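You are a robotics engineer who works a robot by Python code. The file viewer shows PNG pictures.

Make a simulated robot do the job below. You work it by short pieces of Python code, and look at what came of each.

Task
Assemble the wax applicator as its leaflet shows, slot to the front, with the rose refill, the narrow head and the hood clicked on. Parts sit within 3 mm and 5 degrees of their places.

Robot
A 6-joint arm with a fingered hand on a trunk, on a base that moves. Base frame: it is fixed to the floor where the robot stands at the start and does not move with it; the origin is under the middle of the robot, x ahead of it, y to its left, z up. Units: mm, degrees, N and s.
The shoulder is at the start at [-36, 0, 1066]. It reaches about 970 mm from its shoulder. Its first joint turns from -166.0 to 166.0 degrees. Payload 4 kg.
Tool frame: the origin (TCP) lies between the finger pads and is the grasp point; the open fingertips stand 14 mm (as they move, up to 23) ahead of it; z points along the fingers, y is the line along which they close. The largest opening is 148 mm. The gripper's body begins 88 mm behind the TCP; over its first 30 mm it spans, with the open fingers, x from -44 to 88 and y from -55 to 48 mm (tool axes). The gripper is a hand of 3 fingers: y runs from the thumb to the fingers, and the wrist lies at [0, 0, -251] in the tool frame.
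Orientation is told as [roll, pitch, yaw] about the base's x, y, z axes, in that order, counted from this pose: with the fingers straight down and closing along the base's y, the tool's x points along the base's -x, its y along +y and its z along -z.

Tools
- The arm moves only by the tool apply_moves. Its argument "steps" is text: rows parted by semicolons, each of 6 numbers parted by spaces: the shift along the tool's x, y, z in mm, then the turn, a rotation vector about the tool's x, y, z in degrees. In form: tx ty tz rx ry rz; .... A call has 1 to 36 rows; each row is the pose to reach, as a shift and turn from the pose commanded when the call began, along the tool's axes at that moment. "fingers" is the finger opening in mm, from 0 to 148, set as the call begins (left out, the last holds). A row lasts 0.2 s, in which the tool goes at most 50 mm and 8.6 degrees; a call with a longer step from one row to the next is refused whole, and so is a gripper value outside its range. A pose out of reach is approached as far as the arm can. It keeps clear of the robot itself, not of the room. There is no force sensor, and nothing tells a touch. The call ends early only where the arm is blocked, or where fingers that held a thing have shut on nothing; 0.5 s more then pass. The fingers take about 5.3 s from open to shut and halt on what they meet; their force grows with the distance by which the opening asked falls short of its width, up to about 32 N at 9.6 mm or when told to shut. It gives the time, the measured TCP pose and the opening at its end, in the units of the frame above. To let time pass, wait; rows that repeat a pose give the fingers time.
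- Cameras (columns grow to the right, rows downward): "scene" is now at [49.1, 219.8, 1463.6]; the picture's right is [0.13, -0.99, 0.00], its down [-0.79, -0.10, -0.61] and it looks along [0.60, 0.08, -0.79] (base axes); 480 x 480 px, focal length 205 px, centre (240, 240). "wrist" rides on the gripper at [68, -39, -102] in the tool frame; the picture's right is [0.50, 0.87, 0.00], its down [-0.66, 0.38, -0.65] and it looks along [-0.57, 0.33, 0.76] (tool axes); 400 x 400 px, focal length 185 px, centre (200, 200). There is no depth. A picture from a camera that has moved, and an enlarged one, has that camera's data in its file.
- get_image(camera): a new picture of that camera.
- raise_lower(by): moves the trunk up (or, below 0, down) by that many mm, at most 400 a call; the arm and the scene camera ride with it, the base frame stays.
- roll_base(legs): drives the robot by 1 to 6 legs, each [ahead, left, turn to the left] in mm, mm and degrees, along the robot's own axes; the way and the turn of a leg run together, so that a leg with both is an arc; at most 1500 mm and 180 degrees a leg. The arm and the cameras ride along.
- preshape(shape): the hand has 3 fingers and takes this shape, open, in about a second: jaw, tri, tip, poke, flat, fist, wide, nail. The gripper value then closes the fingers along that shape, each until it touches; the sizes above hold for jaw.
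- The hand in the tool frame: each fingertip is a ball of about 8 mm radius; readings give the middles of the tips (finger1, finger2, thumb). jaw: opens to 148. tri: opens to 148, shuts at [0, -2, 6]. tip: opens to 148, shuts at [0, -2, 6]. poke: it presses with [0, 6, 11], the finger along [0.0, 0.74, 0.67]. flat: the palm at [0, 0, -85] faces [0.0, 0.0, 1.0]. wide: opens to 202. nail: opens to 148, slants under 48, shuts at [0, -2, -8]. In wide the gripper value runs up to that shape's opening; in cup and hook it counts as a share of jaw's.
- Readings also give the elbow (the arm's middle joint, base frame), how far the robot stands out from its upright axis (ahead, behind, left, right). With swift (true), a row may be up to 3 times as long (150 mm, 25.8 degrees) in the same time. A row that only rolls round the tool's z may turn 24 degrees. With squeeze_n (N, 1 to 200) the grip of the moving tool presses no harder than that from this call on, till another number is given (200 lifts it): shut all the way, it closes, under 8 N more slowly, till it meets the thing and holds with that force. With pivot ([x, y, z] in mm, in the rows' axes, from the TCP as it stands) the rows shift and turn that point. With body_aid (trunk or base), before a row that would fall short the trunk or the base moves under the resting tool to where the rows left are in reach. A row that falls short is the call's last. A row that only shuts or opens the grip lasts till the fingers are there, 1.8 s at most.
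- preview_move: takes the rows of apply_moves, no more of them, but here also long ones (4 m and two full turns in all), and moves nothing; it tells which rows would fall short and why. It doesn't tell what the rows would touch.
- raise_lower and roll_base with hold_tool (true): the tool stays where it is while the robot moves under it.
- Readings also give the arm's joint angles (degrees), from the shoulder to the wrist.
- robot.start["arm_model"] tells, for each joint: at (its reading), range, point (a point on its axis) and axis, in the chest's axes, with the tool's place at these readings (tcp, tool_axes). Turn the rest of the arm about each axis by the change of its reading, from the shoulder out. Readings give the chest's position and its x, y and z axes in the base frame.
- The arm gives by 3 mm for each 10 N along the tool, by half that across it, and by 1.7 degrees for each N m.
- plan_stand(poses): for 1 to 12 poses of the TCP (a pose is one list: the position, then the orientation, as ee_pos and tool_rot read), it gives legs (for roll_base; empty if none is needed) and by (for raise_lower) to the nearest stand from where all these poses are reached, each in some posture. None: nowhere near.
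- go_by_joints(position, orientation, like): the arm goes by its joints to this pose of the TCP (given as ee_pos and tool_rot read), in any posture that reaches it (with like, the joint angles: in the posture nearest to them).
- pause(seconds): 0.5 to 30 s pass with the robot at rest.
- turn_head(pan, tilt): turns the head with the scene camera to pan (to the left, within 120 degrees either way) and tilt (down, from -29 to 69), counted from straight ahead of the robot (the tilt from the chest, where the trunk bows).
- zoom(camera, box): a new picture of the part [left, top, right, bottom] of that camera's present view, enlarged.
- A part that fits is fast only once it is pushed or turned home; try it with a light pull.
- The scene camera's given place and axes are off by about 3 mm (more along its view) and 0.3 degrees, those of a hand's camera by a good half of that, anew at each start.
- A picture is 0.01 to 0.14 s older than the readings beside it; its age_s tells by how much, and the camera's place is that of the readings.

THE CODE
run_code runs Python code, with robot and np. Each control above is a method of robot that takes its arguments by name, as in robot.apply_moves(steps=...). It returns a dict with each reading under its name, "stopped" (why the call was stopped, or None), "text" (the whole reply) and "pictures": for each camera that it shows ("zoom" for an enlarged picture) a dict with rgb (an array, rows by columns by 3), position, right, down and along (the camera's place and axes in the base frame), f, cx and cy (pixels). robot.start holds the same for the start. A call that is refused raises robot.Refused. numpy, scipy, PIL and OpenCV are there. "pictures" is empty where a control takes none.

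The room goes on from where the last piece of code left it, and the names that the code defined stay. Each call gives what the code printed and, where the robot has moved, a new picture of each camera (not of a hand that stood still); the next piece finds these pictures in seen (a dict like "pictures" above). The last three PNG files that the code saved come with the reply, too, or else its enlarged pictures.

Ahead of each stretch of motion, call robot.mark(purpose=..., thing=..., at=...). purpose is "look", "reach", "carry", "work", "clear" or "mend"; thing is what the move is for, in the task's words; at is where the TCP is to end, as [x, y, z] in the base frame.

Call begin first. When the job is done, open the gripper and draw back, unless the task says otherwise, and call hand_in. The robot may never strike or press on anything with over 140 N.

Request:
begin()

```text
The code runs in /workdir/runs/start0.
clock: 0.0
ee_pos: [377.4, -124.3, 1088.9]
tool_rot: [0.0, 0.0, 0.0]
opening: 147.8
shape: jaw
fingertips: [[70.1, 40.3, 5.5], [-70.7, 41.7, 6.3], [0.4, -82.0, 6.3]]
joint angles: [19.1, -0.4, 0.0, 102.4, 3.4, 68.7, -110.1]
elbow: [60.8, -14.3, 1428.8]
trunk travel left (down, up): [-219.0, 98.0]
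robot x, y, heading: [0.4, 0.9, -0.3]
stands out: [460.0, 304.0, 335.0, 260.0]
chest position: [-65.0, 1.4, 1071.4]
chest axes: [[0.9852, 0.0, -0.1715], [0.0, 1.0, 0.0], [0.1715, 0.0, 0.9852]]
head pan, tilt: [7.5, 52.6]
at 0 s; pictures: scene, wrist
```

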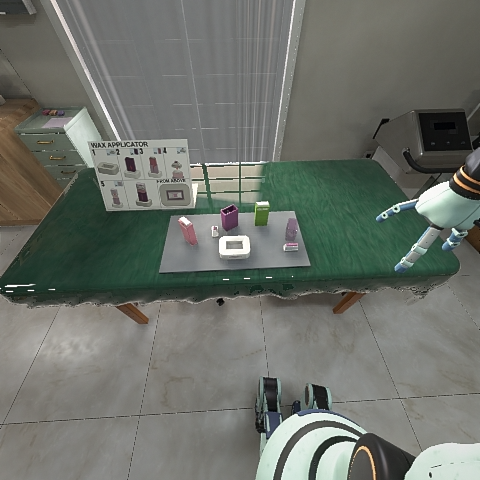

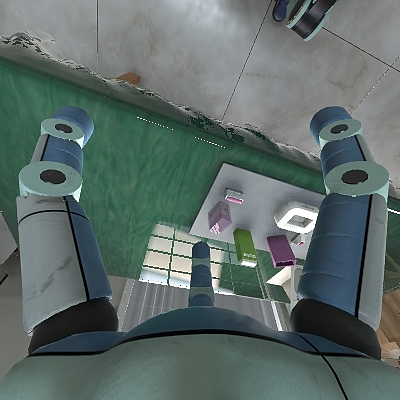

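```python
from PIL import Image
print(robot.start.keys())
print(robot.start['arm_model'])
for k,v in robot.start['pictures'].items():
    print(k,{a:b for a,b in v.items() if a!='rgb'})
def Z(cam,box,name=None,scale=1):
    r=robot.zoom(camera=cam,box=box)
    p=r['pictures']['zoom']
    if name:
        im=Image.fromarray(p['rgb'].astype('uint8'))
        if scale!=1: im=im.resize((int(im.width*scale),int(im.height*scale)),Image.LANCZOS)
        im.save(name)
    return p
a=Z('scene',[85,120,205,240],'leaf.png',2)
print({k:v for k,v in a.items() if k!='rgb'},a['rgb'].shape)
b=Z('scene',[160,160,320,320],'parts.png',2)
c=Z('wrist',[195,165,335,305],'partsw.png',2)
```

```text
dict_keys(['stopped', 'text', 'clock', 'ee_pos', 'tool_rot', 'opening', 'shape', 'fingertips', 'joint angles', 'elbow', 'trunk travel left (down, up)', 'robot x, y, heading', 'stands out', 'chest position', 'chest axes', 'head pan, tilt', 'pictures', 'arm_model'])
{'at': [19.08, -0.42, 0.0, 102.41, 3.45, 68.7, -110.08], 'range': [[-164.0, 164.0], [-84.0, 118.0], [0.0, 0.0], [2.0, 147.0], [-164.0, 164.0], [-115.0, 115.0], [-172.0, 172.0]], 'point': [[30.0, 0.0, -167.5], [30.0, 0.0, 0.0], [29.2, 0.3, 112.3], [63.3, -11.5, 374.7], [173.0, -49.5, 388.9], [390.3, -124.6, 340.1], [402.3, -124.6, 271.1]], 'axis': [[0.0, 0.0, -1.0], [0.3269, 0.945, 0.0], [0.0, 0.0, 0.0], [0.3269, 0.945, 0.0], [0.9244, -0.3198, -0.2077], [0.3381, 0.9393, 0.0589], [0.1716, 0.0, -0.9852]], 'slides': [False, False, False, False, False, False, False], 'tcp': [433.3, -124.6, 93.1], 'tool_axes': [[-0.9852, -0.0001, -0.1716], [-0.0001, 1.0, -0.0001], [0.1716, 0.0, -0.9852]]}
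scene {'position': array([  49.1,  219.8, 1463.6]), 'right': array([ 0.1311, -0.9914,  0.    ]), 'down': array([-0.787 , -0.1041, -0.6081]), 'along': array([ 0.6028,  0.0797, -0.7939]), 'f': 204.9, 'cx': 240.0, 'cy': 240.0, 'age_s': 0.04}
wrist {'position': array([ 309.5, -163. , 1192.1]), 'right': array([-5.007e-01,  8.657e-01, -7.000e-04]), 'down': array([0.6547, 0.3792, 0.6539]), 'along': array([ 0.5663,  0.3269, -0.7566]), 'f': 185.2, 'cx': 200.0, 'cy': 200.0, 'age_s': 0.015}
{'position': array([  49.1,  219.8, 1463.6]), 'right': array([ 0.1311, -0.9914,  0.    ]), 'down': array([-0.787 , -0.1041, -0.6081]), 'along': array([ 0.6028,  0.0797, -0.7939]), 'f': 819.8, 'cx': 620.0, 'cy': 480.0, 'age_s': 0.04} (480, 480, 3)
at 0 s; pictures: leaf.png, parts.png, partsw.png
```

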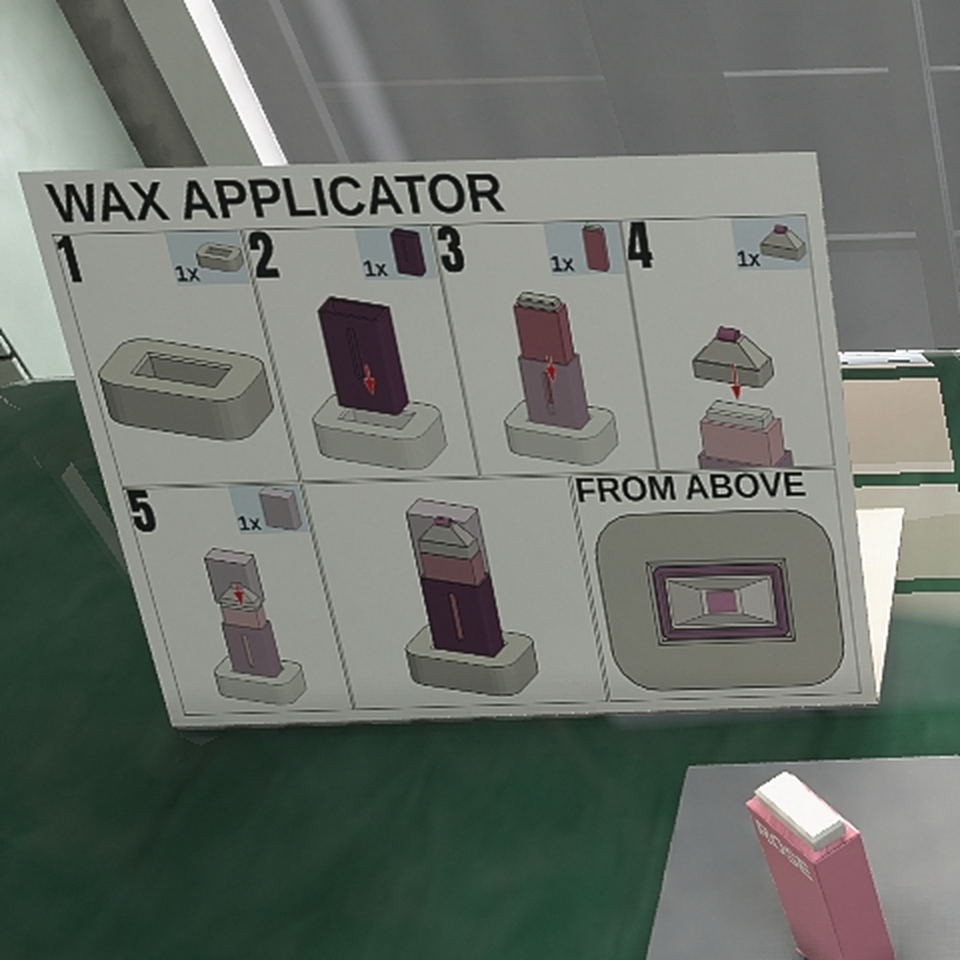

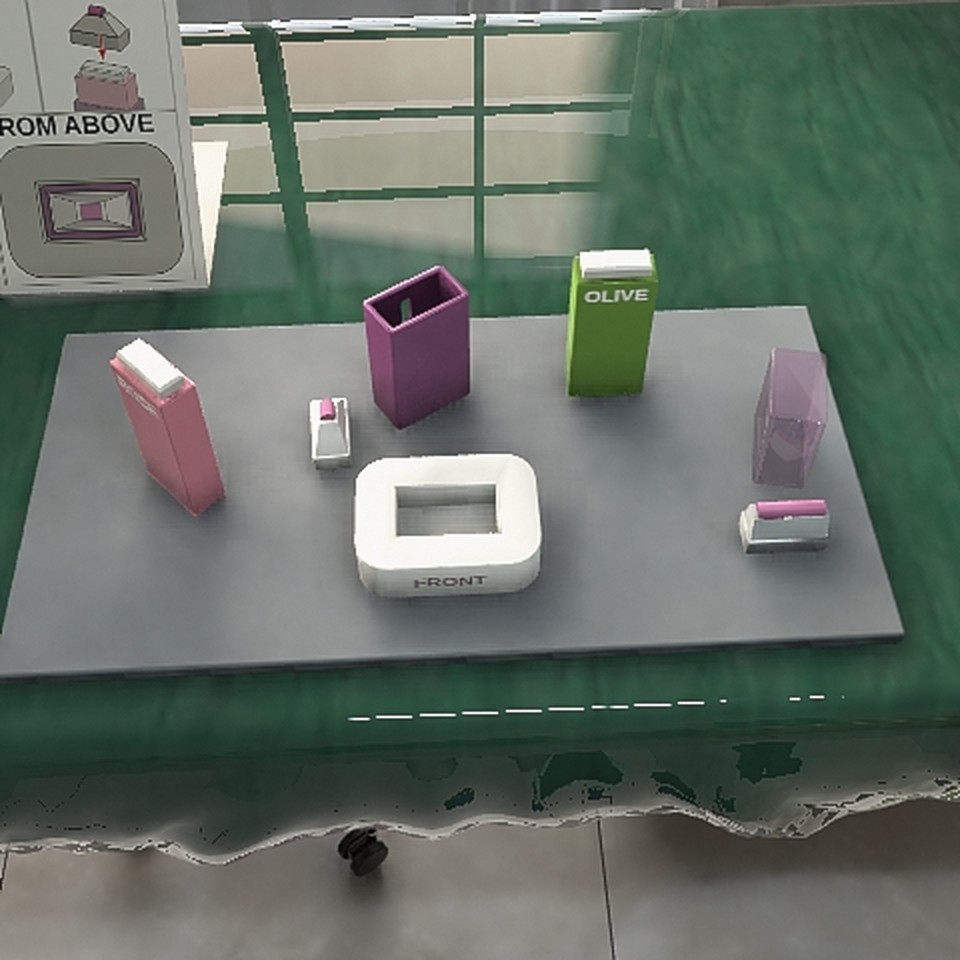

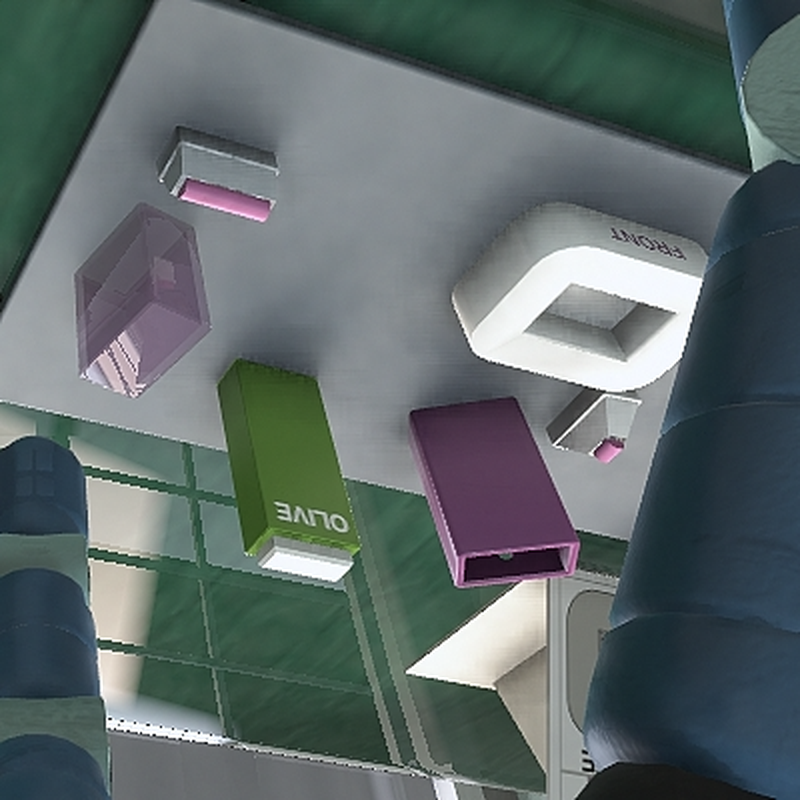

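```python
a=Z('scene',[88,140,148,200],'l1.png',2)
a=Z('scene',[135,135,195,195],'l2.png',2)
a=Z('scene',[100,165,160,225],'l3.png',2)
```

```text
at 0 s; pictures: l1.png, l2.png, l3.png
```

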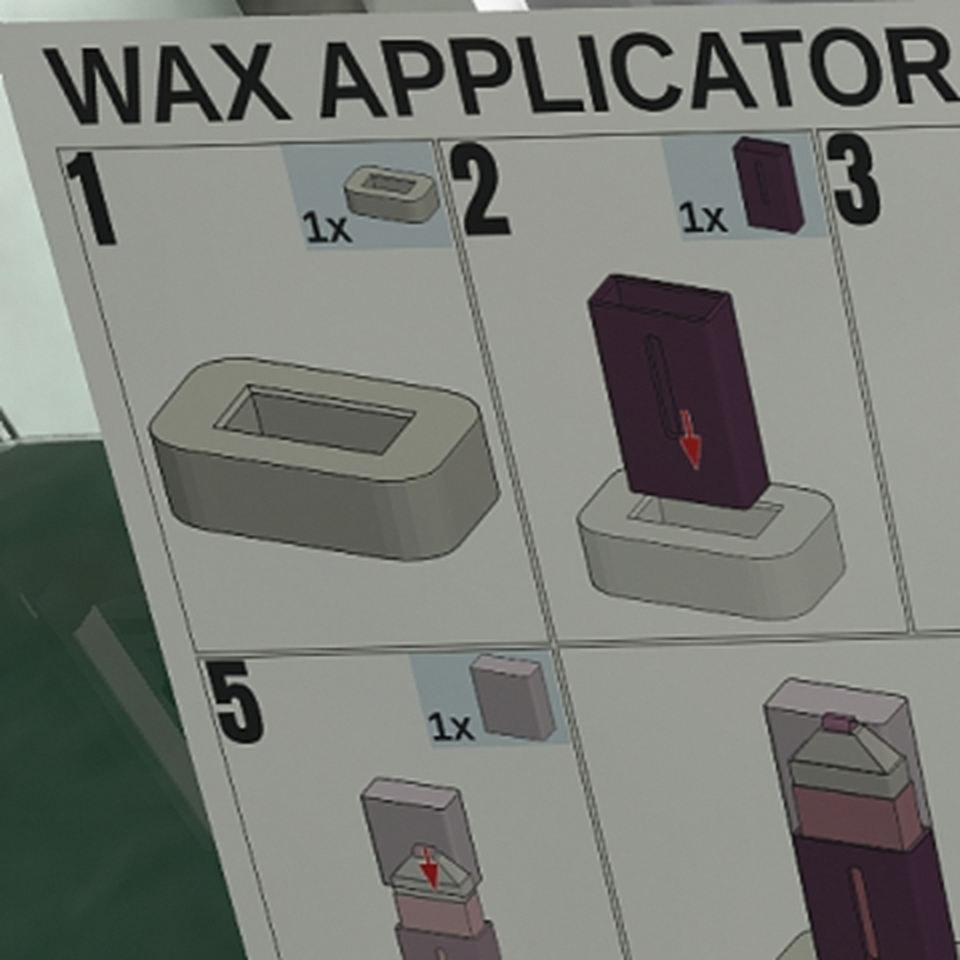

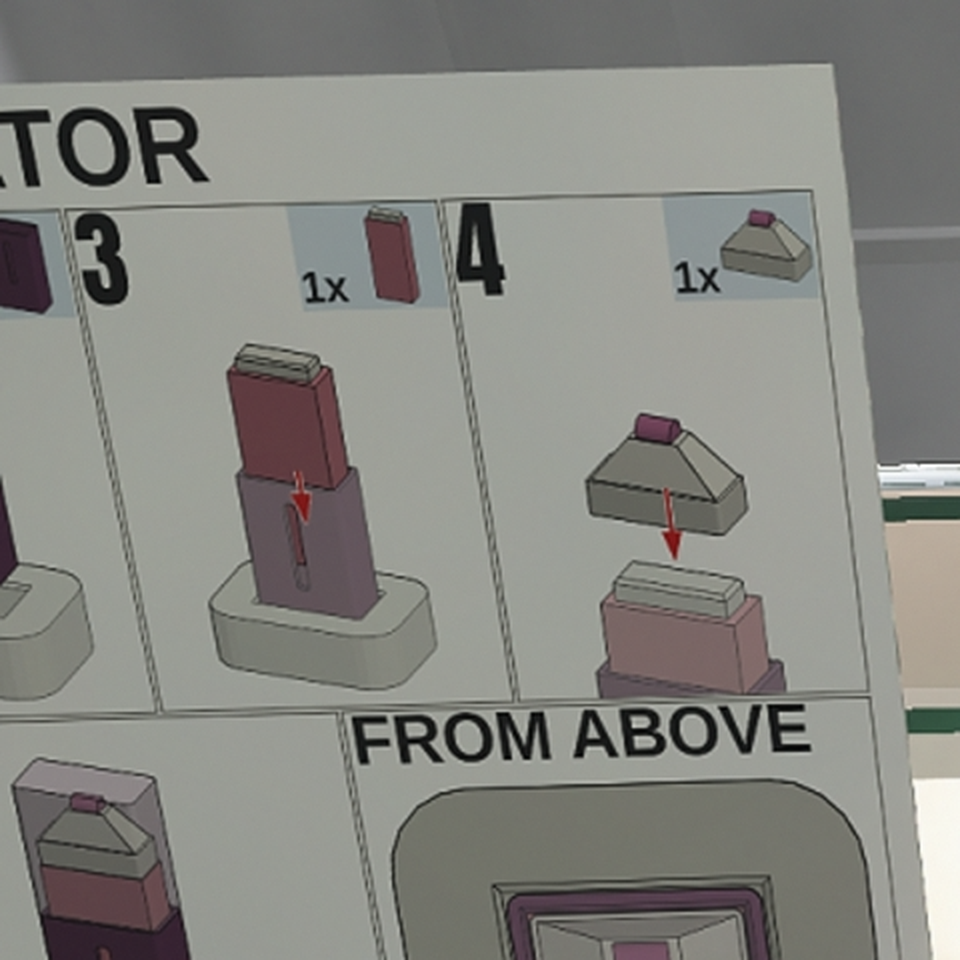

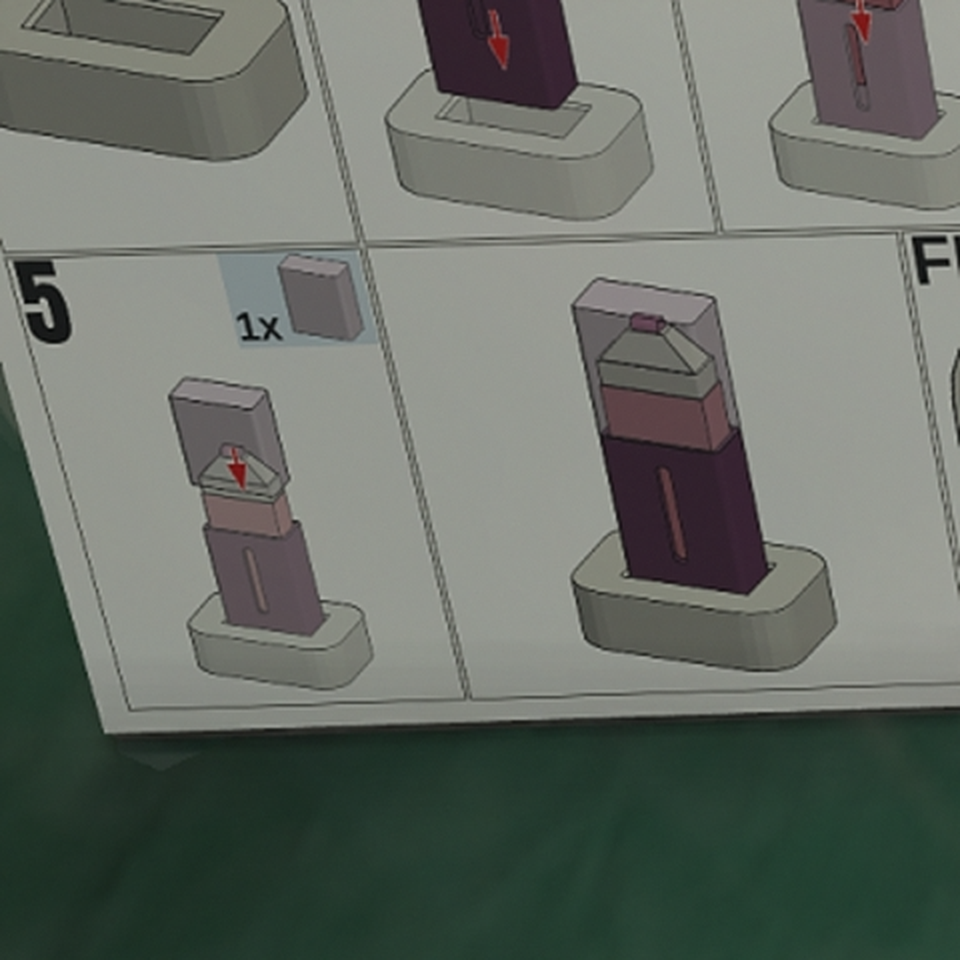

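```python
S1=Z('scene',[170,195,230,255],'s1.png',2)
S2=Z('scene',[205,200,265,260],'s2.png',2)
S3=Z('scene',[250,195,310,255],'s3.png',2)
```

```text
at 0 s; pictures: s1.png, s2.png, s3.png
```

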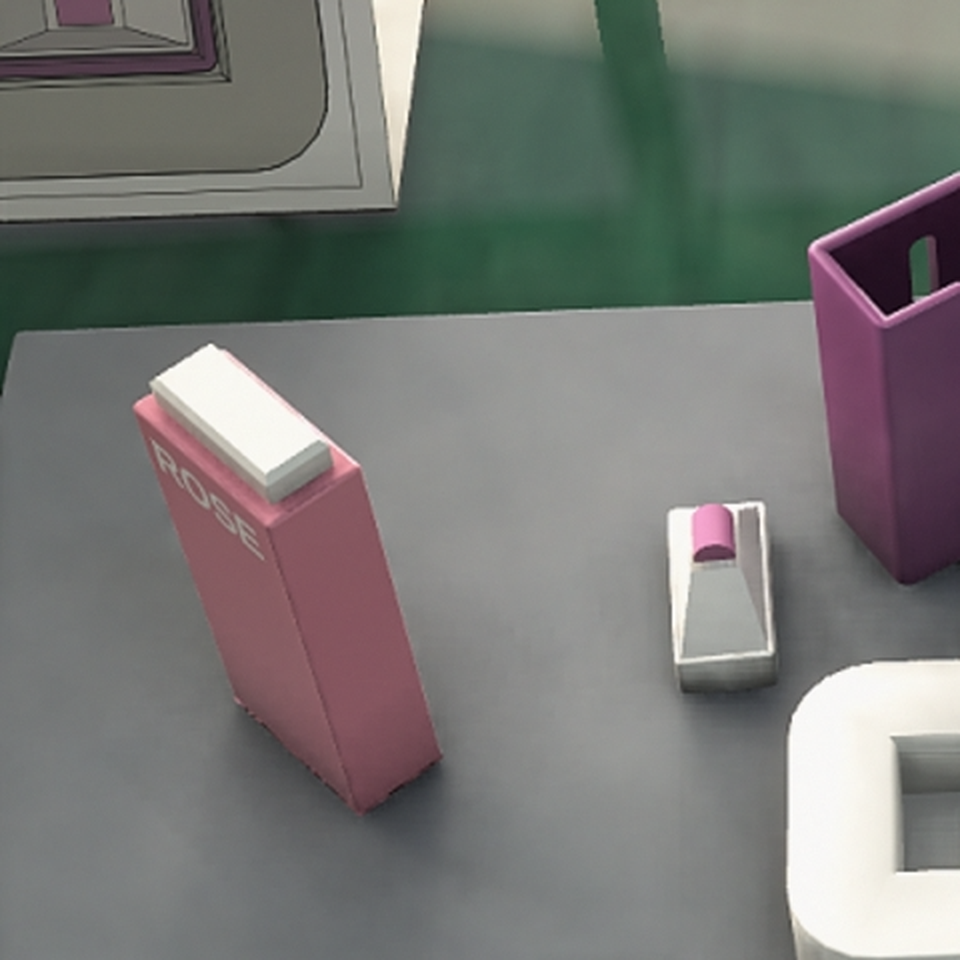

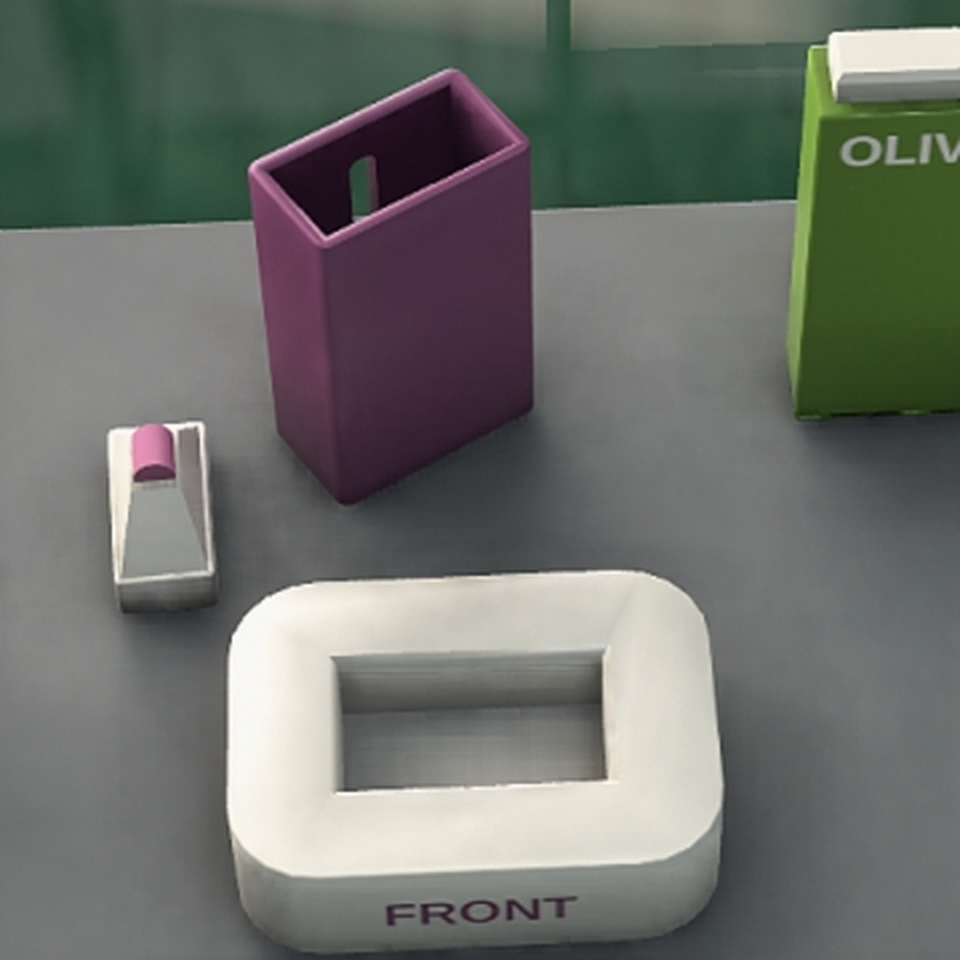

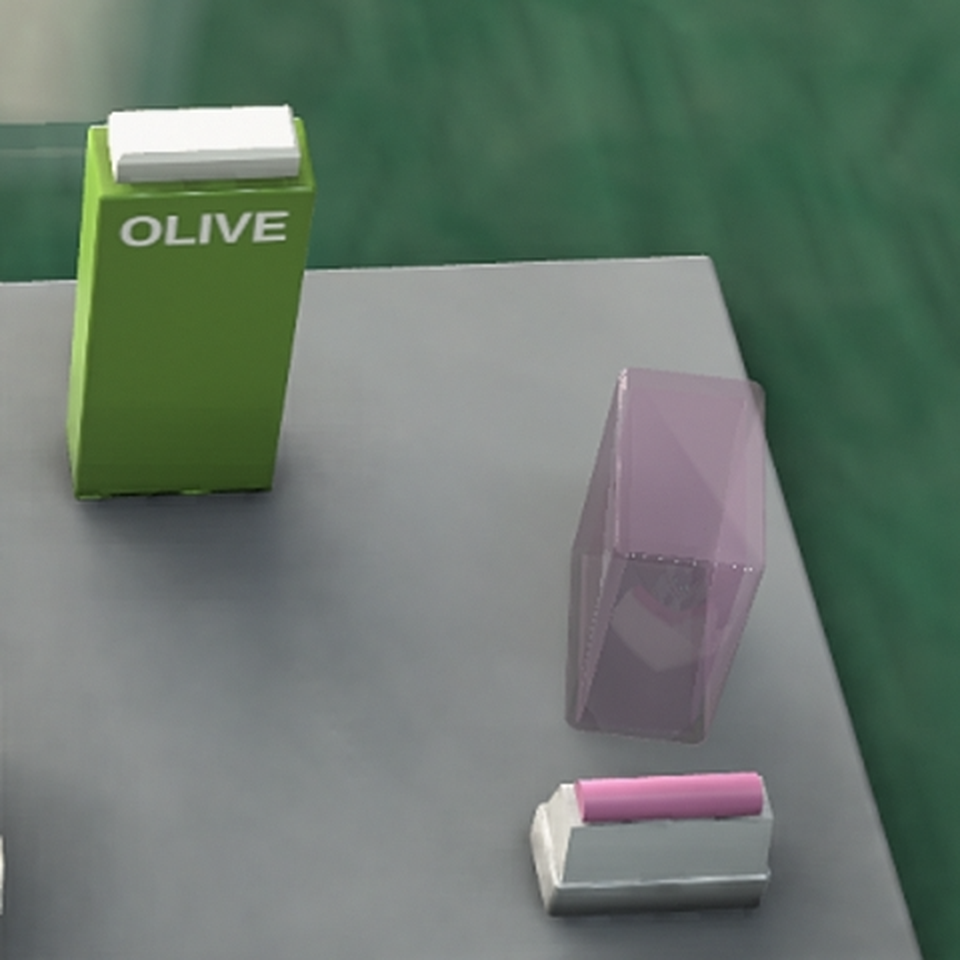

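```python
W1=Z('wrist',[200,180,260,240],'w1.png',2.4)
W2=Z('wrist',[265,190,325,250],'w2.png',2.4)
W3=Z('wrist',[255,215,315,275],'w3.png',2.4)
```

```text
at 0 s; pictures: w1.png, w2.png, w3.png
```

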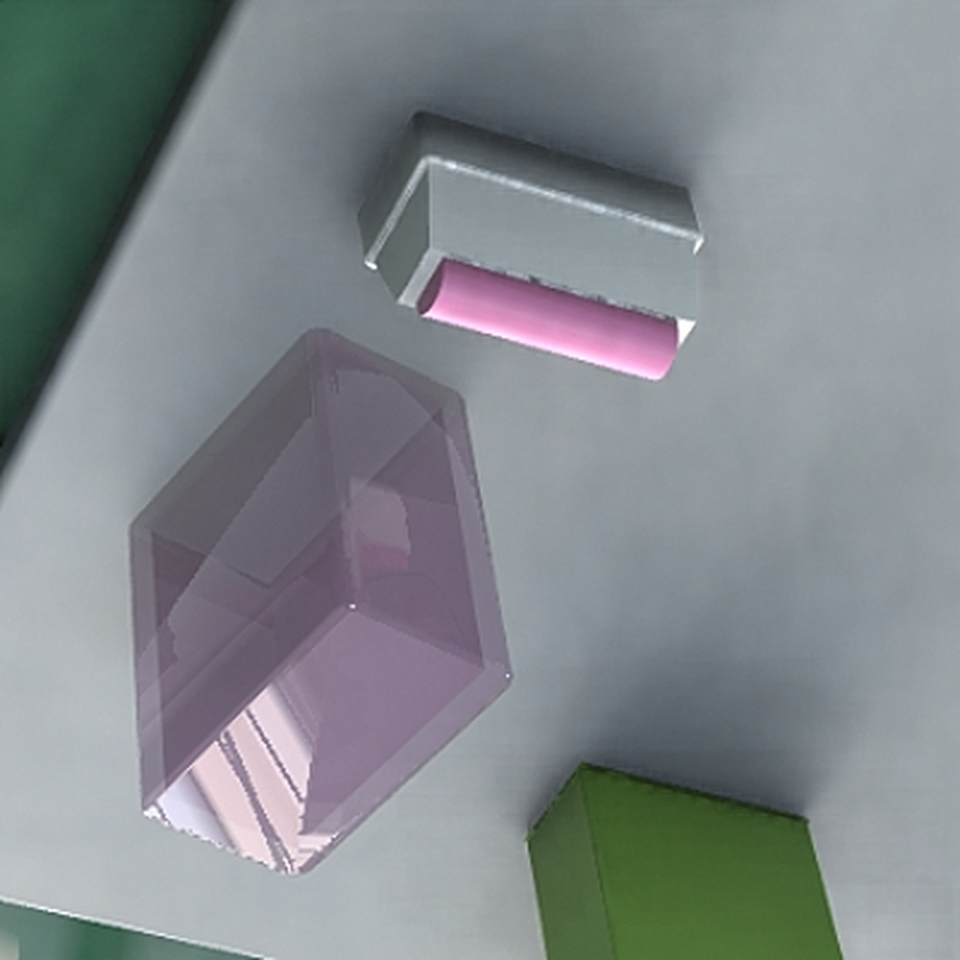

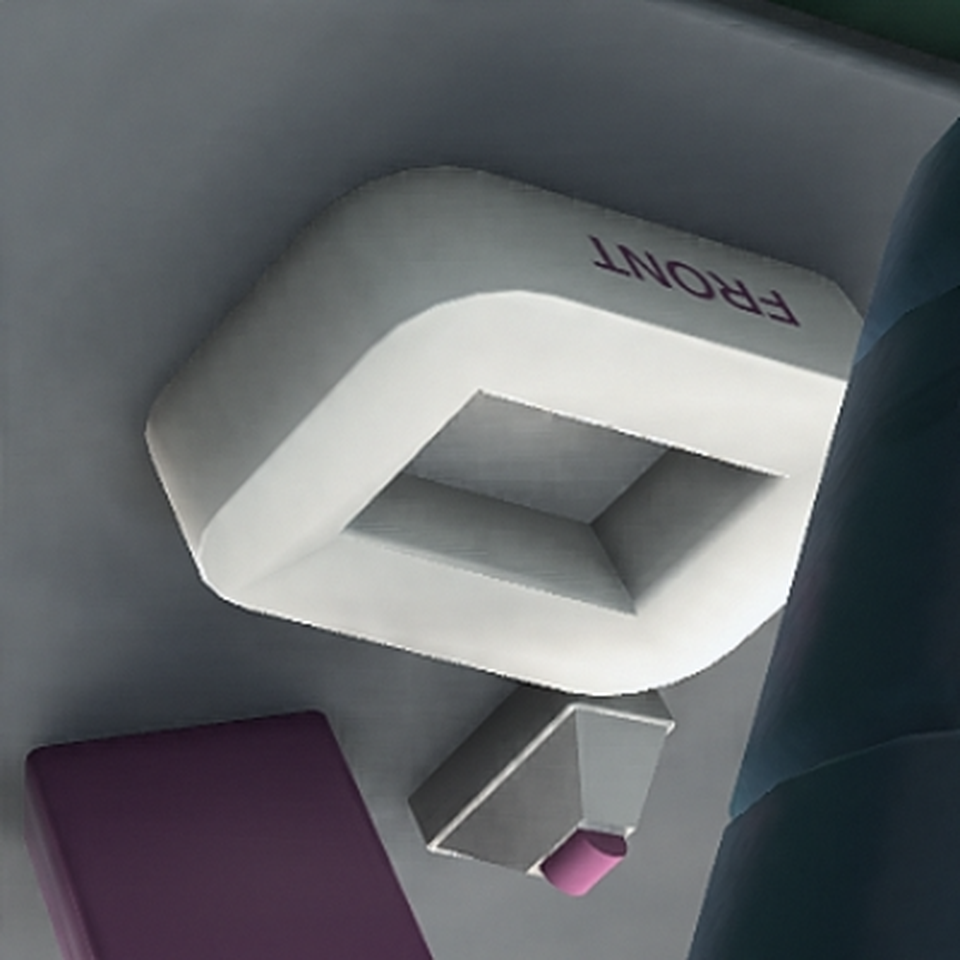

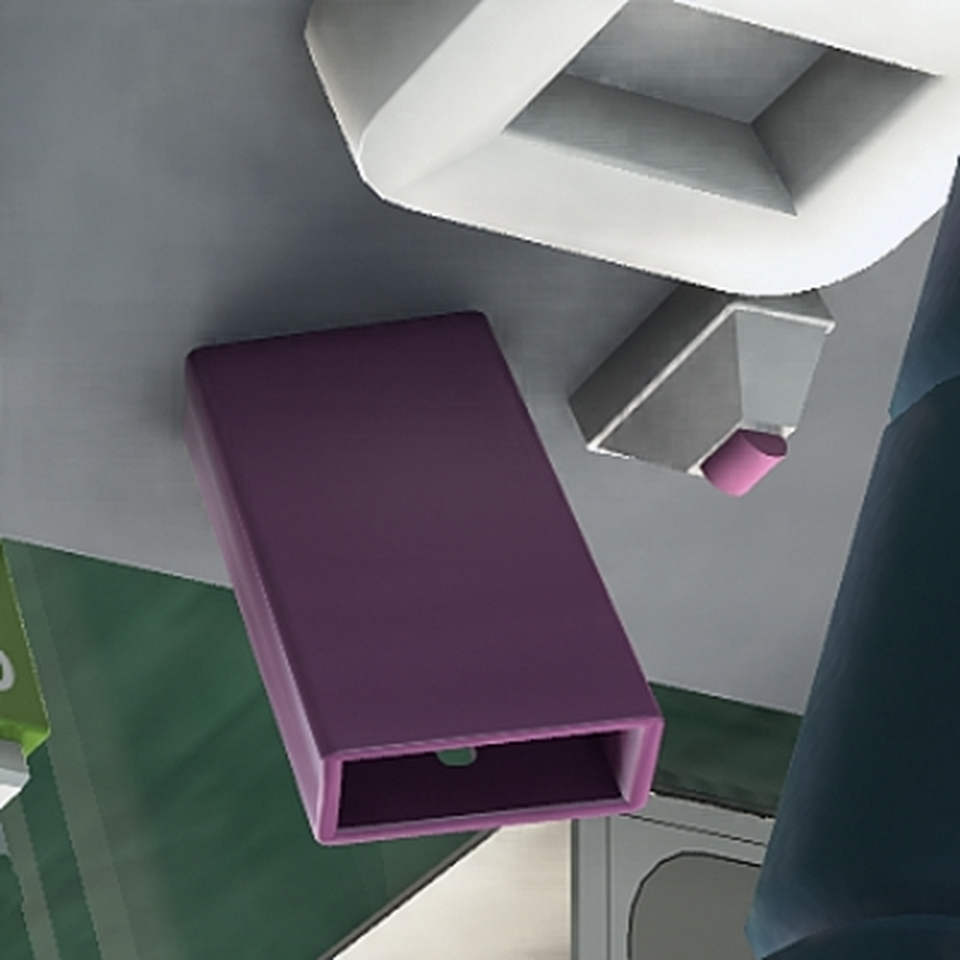

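```python
np.set_printoptions(precision=1,suppress=True,linewidth=160)
def ray(p,u,v,size=960):
    s=size/p['rgb'].shape[1]
    d=p['along']+p['right']*((u/s-p['cx'])/p['f'])+p['down']*((v/s-p['cy'])/p['f'])
    return np.array(p['position'],float),d/np.linalg.norm(d)
def tri(*obs):
    A=np.zeros((3,3));b=np.zeros(3);rs=[]
    for p,u,v in obs:
        o,d=ray(p,u,v);M=np.eye(3)-np.outer(d,d);A+=M;b+=M@o;rs.append((o,M))
    x=np.linalg.solve(A,b)
    return x,[round(float(np.linalg.norm(M@(x-o))),2) for o,M in rs]
def onz(p,u,v,z):
    o,d=ray(p,u,v);return o+d*(z-o[2])/d[2]
def proj(p,X,size=960):
    s=size/p['rgb'].shape[1]
    d=np.atleast_2d(X)-p['position']
    z=d@p['along']
    return np.stack([(p['cx']+p['f']*(d@p['right'])/z)*s,(p['cy']+p['f']*(d@p['down'])/z)*s],-1)
print('pocket FR',tri((S2,620,781),(W2,480,390)))
print('pocket FL',tri((S2,335,793),(W2,789,477)))
print('pocket BL',tri((S2,331,657),(W2,637,614)))
print('pocket BR',tri((S2,611,647),(W2,342,531)))
print('sleeve top near',tri((S2,326,249),(W3,664,716)))
print('sleeve top right',tri((S2,531,143),(W3,324,754)))
print('sleeve top far',tri((S2,453,67),(W3,316,846)))
print('sleeve top left',tri((S2,249,166),(W3,645,809)))
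print('sleeve bot near',tri((S2,344,506),(W3,485,309)))
print('sleeve bot right',tri((S2,535,408),(W3,186,352)))
print('olive bot L',tri((S3,76,499),(W1,808,819)))
print('olive bot R',tri((S3,272,490),(W1,582,763)))
print('hood top nearL',tri((S3,617,553),(W1,513,678)))
print('hood top nearR',tri((S3,765,568),(W1,352,606)))
print('hood top farR',tri((S3,766,381),(W1,142,815)))
print('hood top farL',tri((S3,622,367),(W1,296,878)))
print('hood bot nearR',tri((S3,704,744),(W1,316,325)))
print('hood bot nearL',tri((S3,566,727),(W1,464,392)))
print('head',tri((S2,215,572),(W3,733,304)),tri((S2,116,580),(W3,835,325)),tri((S2,204,423),(W3,590,449)))
```

```text
pocket FR (array([501.9, 265.1, 814.2]), [0.31, 0.31])
pocket FL (array([489.2, 332.7, 814.3]), [0.2, 0.2])
pocket BL (array([530. , 340.8, 813.8]), [0.2, 0.2])
pocket BR (array([541.4, 272.1, 814.6]), [0.02, 0.02])
sleeve top near (array([604.8, 351.5, 880.2]), [0.11, 0.11])
sleeve top right (array([649.1, 306.6, 879.1]), [0.31, 0.31])
sleeve top far (array([675.1, 330.5, 879. ]), [0.13, 0.13])
sleeve top left (array([630.8, 375.8, 880.1]), [0.24, 0.24])
sleeve bot near (array([605.3, 352.4, 780.5]), [0.04, 0.04])
sleeve bot right (array([648.4, 306. , 780.3]), [0.78, 0.78])
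olive bot L (array([651.1, 233.7, 782.7]), [0.25, 0.25])
olive bot R (array([660.4, 180.3, 783.5]), [0.02, 0.02])
hood top nearL (array([590. ,  99.5, 851.5]), [0.19, 0.19])
hood top nearR (array([587.5,  64.4, 853.9]), [0.04, 0.04])
hood top farR (array([649.3,  62. , 854.8]), [0.22, 0.22])
hood top farL (array([653.1,  97.5, 851.6]), [0.1, 0.1])
hood bot nearR (array([587.8,  64.4, 782.9]), [0.11, 0.11])
hood bot nearL (array([590.1,  99.5, 780.2]), [0.41, 0.41])
head (array([568.1, 379.4, 794. ]), [0.13, 0.13]) (array([562.4, 404.6, 793.4]), [0.08, 0.08]) (array([618.4, 392.4, 794.2]), [0.24, 0.24])
at 0 s; pictures: none, as the robot has not moved
```

```python
zt=781
a,b,c=[onz(S1,*q,zt) for q in [(233,701),(362,814),(443,757)]]
print(a,b,c,np.linalg.norm(a-b),np.linalg.norm(c-b),np.degrees(np.arctan2(*(a-b)[1::-1])))
for h in (105,110,115,120):
    print(h,[onz(S1,*q,zt+h) for q in [(133,406),(271,527),(362,468)]])
P0=robot.start['pictures']['scene']
for q in [(159,273),(311,265),(294,211),(171,216)]: print('mat',onz(P0,q[0]*2,q[1]*2,zt))
for q in [(5,285),(240,279),(455,268),(370,160)]: print('table',onz(P0,q[0]*2,q[1]*2,zt-5))
for q in [(145,322),(337,312),(220,303),(270,378),(318,385)]: print('floor',onz(P0,q[0]*2,q[1]*2,0))
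# slot on the far inner wall
def onplane(p,u,v,x0,n):
    o,d=ray(p,u,v);return o+d*((x0-o)@n)/(d@n)
n=np.array([np.cos(np.radians(44.6)),np.sin(np.radians(44.6)),0]);x0=np.array([653,353,880])-3*n
print('slot',[onplane(S2,*q,x0,n) for q in [(365,154),(350,185),(378,180)]])
print('pocket floor corner',tri((S2,343,716),(W2,592,523)))
h=Z('scene',[360,160,480,280],'h.png',2)
h=Z('scene',[220,340,360,480],'h2.png',2)
h=Z('scene',[150,172,200,222],'h3.png',2)
```

```text
[543.  520.8 781. ] [511.8 477.1 781. ] [532.3 461.2 781. ] 53.63625103379432 25.988257568195735 54.384896093994584
105 [array([550.6, 524.5, 886. ]), array([517.8, 480.8, 886. ]), array([538.4, 464.8, 886. ])]
110 [array([546.2, 521.8, 891. ]), array([513.7, 478.5, 891. ]), array([534.2, 462.6, 891. ])]
115 [array([541.9, 519.2, 896. ]), array([509.7, 476.2, 896. ]), array([530. , 460.5, 896. ])]
120 [array([537.5, 516.6, 901. ]), array([505.6, 474. , 901. ]), array([525.7, 458.4, 901. ])]
mat [373.8 567.9 781. ]
mat [483.3   2.4 781. ]
mat [771.1  58.9 781. ]
mat [663.8 621.9 781. ]
table [ 256.4 1104.9  776. ]
table [391.5 265.1 776. ]
table [ 545.3 -544.5  776. ]
table [1276.4 -408.7  776. ]
floor [369.5 922.1   0. ]
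floor [ 613.2 -399.3    0. ]
floor [568.4 435.4   0. ]
floor [160.9  54.9   0. ]
floor [ 163.6 -224.2    0. ]
slot [array([651.5, 350.2, 867.8]), array([647.9, 353.9, 859.8]), array([654. , 347.7, 856.4])]
pocket floor corner (array([527.9, 338.6, 792.5]), [0.4, 0.4])
at 0 s; pictures: h.png, h2.png, h3.png
```

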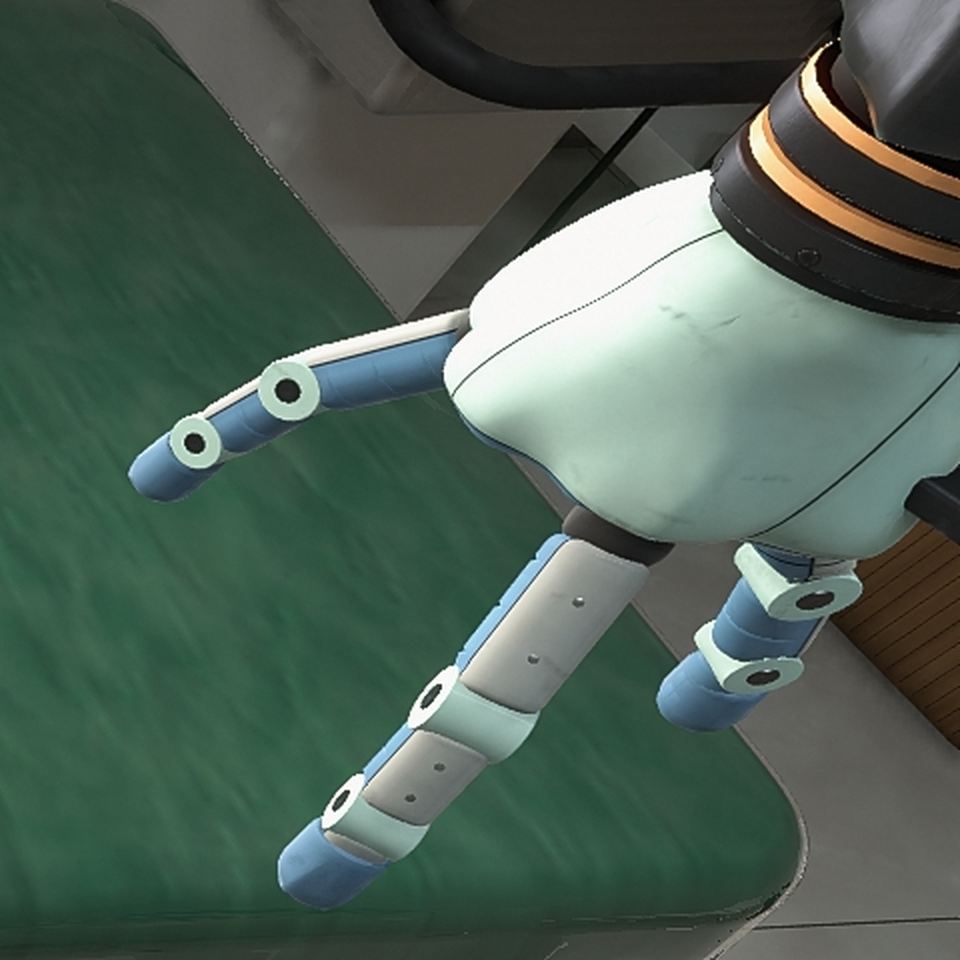

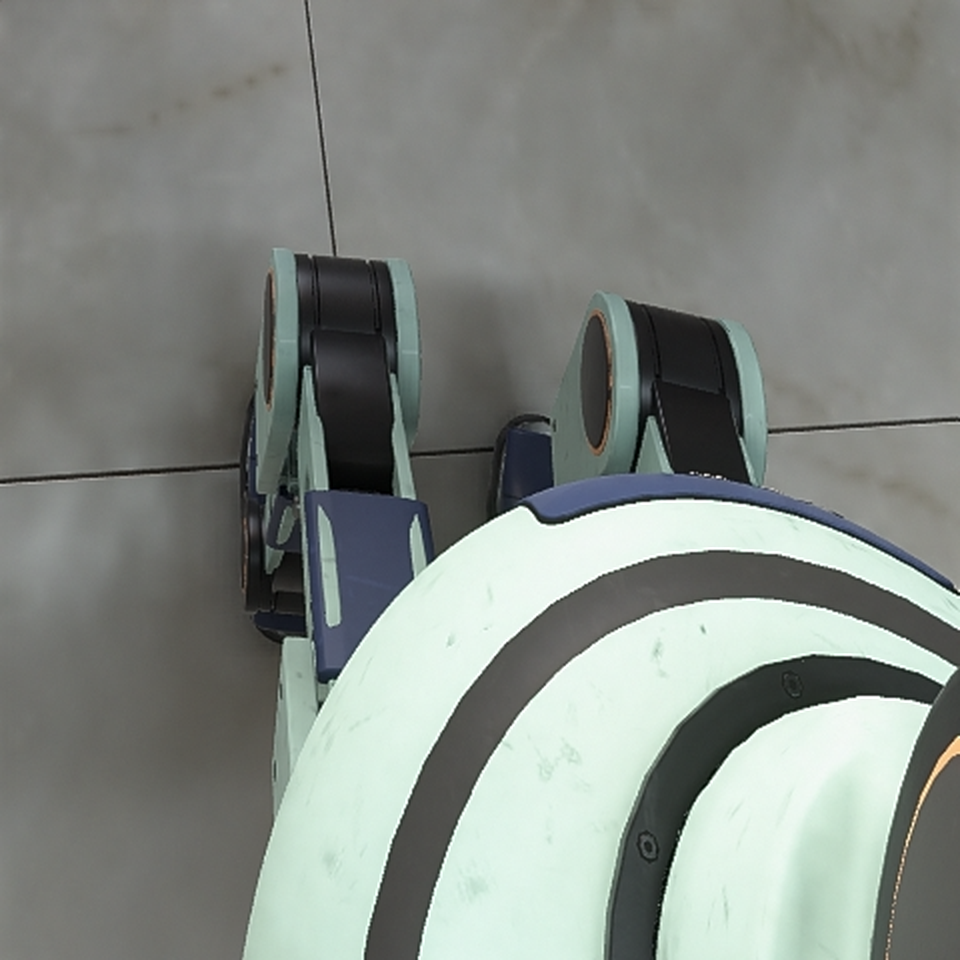

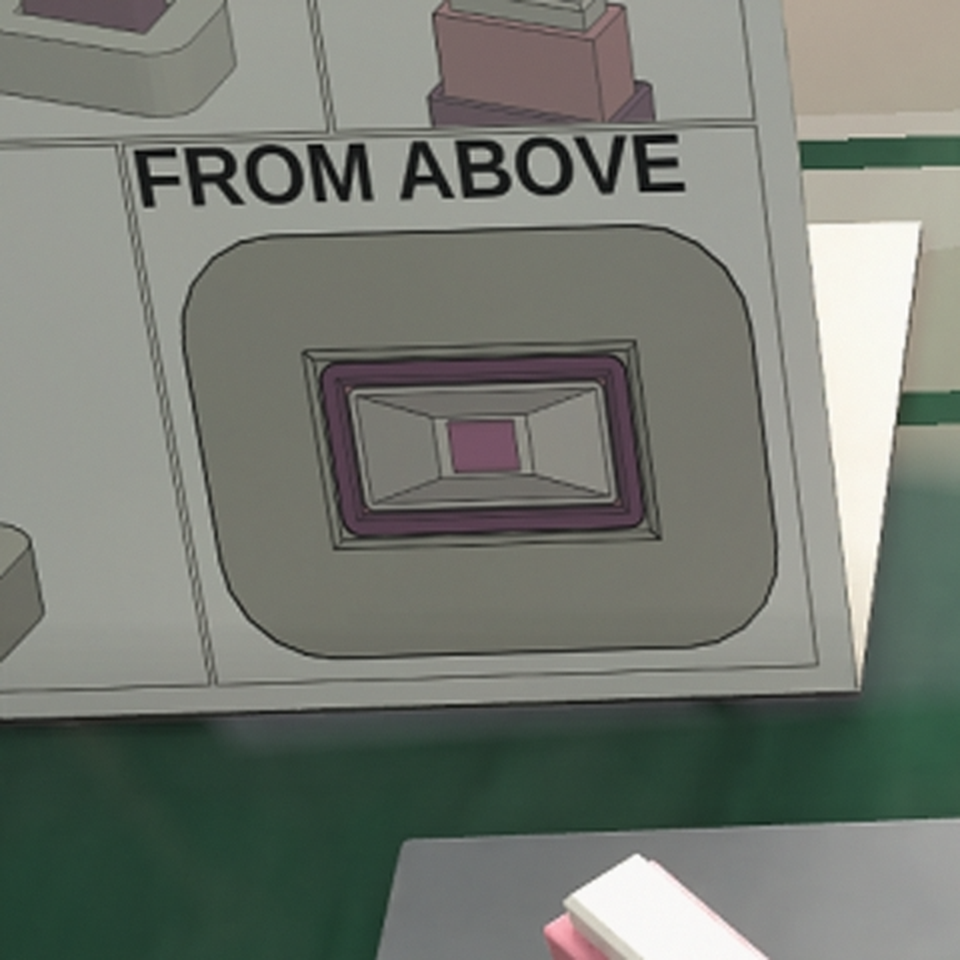

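```python
from scipy.spatial.transform import Rotation as Rot
from scipy.optimize import least_squares
poses=[[640,341,875,0,0,-135],[640,341,950,0,0,-135],[515,303,885,0,0,10.6],[515,303,1040,0,0,10.6],[538,491,885,0,0,-35.6],[538,491,1000,0,0,-35.6],[590,398,795,0,0,-76],[590,398,960,0,0,-76],[620,81,845,0,0,-92],[620,81,1000,0,0,-92]]
print(robot.plan_stand(poses=poses))
AM=robot.start['arm_model']
R0=np.diag([-1.,1,-1])
def Rtool(rpy): return Rot.from_euler('xyz',rpy,degrees=True).as_matrix()@R0
def fk(q,cp,ca):
    R=np.eye(3);t=np.zeros(3)
    for i in range(7):
        ax=np.array(AM['axis'][i]);p=np.array(AM['point'][i])
        if not ax.any(): continue
        Ri=Rot.from_rotvec(ax/np.linalg.norm(ax)*np.radians(q[i]-AM['at'][i])).as_matrix()
        t=t+R@(p-Ri@p);R=R@Ri
    C=np.array(ca).T
    return np.array(cp)+C@(R@AM['tcp']+t),C@R@np.array(AM['tool_axes']).T
cp0=np.array(robot.start['chest position']);ca0=np.array(robot.start['chest axes'])
print(fk(AM['at'],cp0,ca0))
def ik(pose,cp,ca,q0=None):
    q0=np.array(AM['at'] if q0 is None else q0,float)
    def f(q):
        p,R=fk(q,cp,ca)
        return np.r_[p-pose[:3],300*Rot.from_matrix(R@Rtool(pose[3:]).T).as_rotvec(),q[2]]
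    q0[6]=-91-pose[5];q0[0]=0
    s=least_squares(f,q0);return s.x,np.linalg.norm(s.fun)
for st in [(80,150,10),(110,180,10),(100,120,10)]:
    Rz=Rot.from_euler('z',st[2],degrees=True).as_matrix()
    print(st)
    for p in poses:
        q,e=ik(np.array(p),Rz@cp0+[st[0],st[1],0],(Rz@ca0.T).T);print('  ',p,q,round(e,1))
```

```text
{'stopped': None, 'text': 'legs: [[150.0, 150.0, 0.0]]\nby: 0.0', 'legs': [[150.0, 150.0, 0.0]], 'by': 0.0, 'pictures': {}}
(array([ 377.9, -123.2, 1088.8]), array([[-1., -0.,  0.],
       [-0.,  1.,  0.],
       [-0., -0., -1.]]))
(80, 150, 10)
   [640, 341, 875, 0, 0, -135] [-8.5 40.6  0.  71.4 -1.7 58.2 64.2] 0.0
   [640, 341, 950, 0, 0, -135] [-8.7 35.7  0.  67.6 -1.6 66.9 64.2] 0.0
   [515, 303, 885, 0, 0, 10.6] [ -8.9  22.6  -0.  104.7  -2.2  43.1 -80.2] 0.0
   [515, 303, 1040, 0, 0, 10.6] [ -9.4  10.8  -0.   94.7  -1.8  64.8 -80.6] 0.0
   [538, 491, 885, 0, 0, -35.6] [-25.9  37.    0.   78.4  -5.2  55.8 -15.9] 0.0
   [538, 491, 1000, 0, 0, -35.6] [-26.7  30.   -0.   71.2  -4.7  70.  -16.4] 0.0
   [590, 398, 795, 0, 0, -76] [-15.   44.3   0.   79.9  -3.5  46.4  13.2] 0.0
   [590, 398, 960, 0, 0, -76] [-15.7  31.1   0.   74.9  -3.   64.5  12.8] 0.0
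   [620, 81, 845, 0, 0, -92] [16.8 36.6  0.  85.8  3.8 48.1 -7.1] 0.0
   [620, 81, 1000, 0, 0, -92] [17.6 25.5 -0.  78.1  3.2 67.  -6.6] 0.0
(110, 180, 10)
   [640, 341, 875, 0, 0, -135] [-6.6 35.  -0.  82.5 -1.4 52.7 62.3] 0.0
   [640, 341, 950, 0, 0, -135] [-6.7 29.5 -0.  79.  -1.3 61.6 62.2] 0.0
   [515, 303, 885, 0, 0, 10.6] [ -6.4  18.3  -0.  112.6  -1.7  39.4 -82.9] 0.0
   [515, 303, 1040, 0, 0, 10.6] [ -6.9   5.4   0.  102.5  -1.3  62.3 -83.2] 0.0
   [538, 491, 885, 0, 0, -35.6] [-25.1  31.2  -0.   89.6  -5.4  50.3 -16.1] 0.0
   [538, 491, 1000, 0, 0, -35.6] [-26.   23.2   0.   83.   -4.8  65.  -16.7] 0.0
   [590, 398, 795, 0, 0, -76] [-13.5  39.4  -0.   90.4  -3.5  40.7  12. ] 0.0
   [590, 398, 960, 0, 0, -76] [-14.2  25.   -0.   85.8  -2.8  59.6  11.4] 0.0
   [620, 81, 845, 0, 0, -92] [ 20.3  33.7  -0.   92.3   4.8  44.8 -11.4] 0.0
   [620, 81, 1000, 0, 0, -92] [ 21.3  21.8  -0.   84.8   4.   64.2 -10.7] 0.0
(100, 120, 10)
   [640, 341, 875, 0, 0, -135] [-11.8  39.4   0.   74.1  -2.4  56.9  67.9] 0.0
   [640, 341, 950, 0, 0, -135] [-12.1  34.3  -0.   70.4  -2.3  65.6  67.8] 0.0
   [515, 303, 885, 0, 0, 10.6] [-13.1  21.7   0.  106.4  -3.3  42.3 -75.2] 0.0
   [515, 303, 1040, 0, 0, 10.6] [-13.9   9.8   0.   96.4  -2.6  64.3 -75.7] 0.0
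   [538, 491, 885, 0, 0, -35.6] [-29.4  37.6  -0.   77.9  -5.8  56.1 -12.1] 0.0
   [538, 491, 1000, 0, 0, -35.6] [-30.3  30.6  -0.   70.6  -5.3  70.3 -12.6] 0.0
   [590, 398, 795, 0, 0, -76] [-18.4  43.8  -0.   81.1  -4.3  45.7  17.2] 0.0
   [590, 398, 960, 0, 0, -76] [-19.4  30.6   0.   76.2  -3.6  63.9  16.7] 0.0
   [620, 81, 845, 0, 0, -92] [13.9 33.7 -0.  91.6  3.3 45.2 -4. ] 0.0
   [620, 81, 1000, 0, 0, -92] [14.6 21.9 -0.  84.1  2.7 64.5 -3.5] 0.0
at 0 s; pictures: scene, wrist
```

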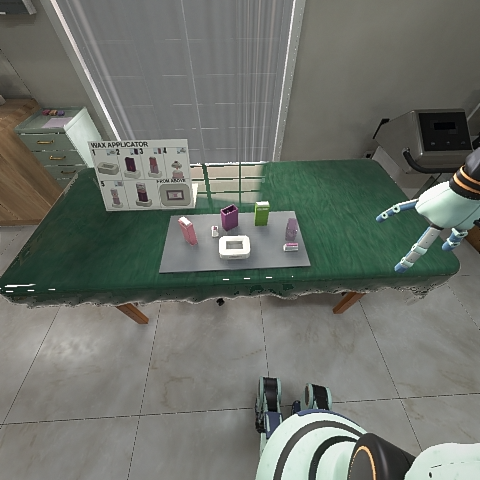

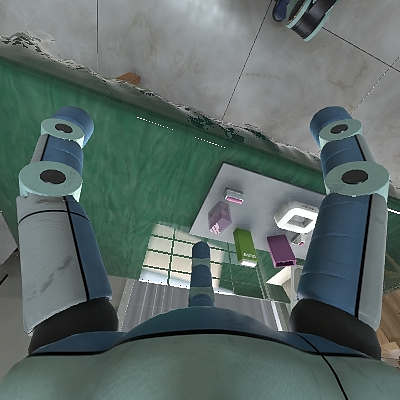

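```python
import cv2, copy
from scipy.ndimage import map_coordinates, gaussian_filter
def ZP(cam,X,half=None,base=None):
    """zoom around 3D point X"""
    p=robot.get_image(camera=cam)['pictures'][cam] if base is None else base
    n=p['rgb'].shape[1]
    half=half or (40 if cam=='scene' else 34)
    u,v=proj(p,X,n)[0]
    u=int(round(min(max(u,half),n-half)));v=int(round(min(max(v,half),n-half)))
    z=robot.zoom(camera=cam,box=[u-half,v-half,u+half,v+half])['pictures']['zoom'];z['cam']=cam
    return z
def save(p,name,size=960):
    Image.fromarray(p['rgb'].astype('uint8')).resize((size,size),Image.LANCZOS).save(name)
for p in (S1,S2,S3):p['cam']='scene'
for p in (W1,W2,W3):p['cam']='wrist'
A={}
for nm,X in dict(base=(515,303,810),sleeve=(640,341,830),rose=(538,491,840),head=(590,398,795),hood=(620,81,815),olive=(668,209,840),m1=(374,568,781),m2=(483,2,781),m3=(771,59,781),m4=(664,622,781)).items():
    A['s_'+nm]=ZP('scene',np.array(X))
    if nm in('base','sleeve','hood','olive','m2','m3'): A['w_'+nm]=ZP('wrist',np.array(X))
print({k:v for k,v in A['s_base'].items() if k!='rgb'})
save(A['s_sleeve'],'a.png');save(A['w_olive'],'b.png');save(A['s_rose'],'c.png')
```

```text
{'position': array([  49.1,  219.8, 1463.6]), 'right': array([ 0.1, -1. ,  0. ]), 'down': array([-0.8, -0.1, -0.6]), 'along': array([ 0.6,  0.1, -0.8]), 'f': 1229.7, 'cx': 270.0, 'cy': 204.0, 'age_s': 0.04, 'cam': 'scene'}
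at 0 s; pictures: a.png, b.png, c.png
```

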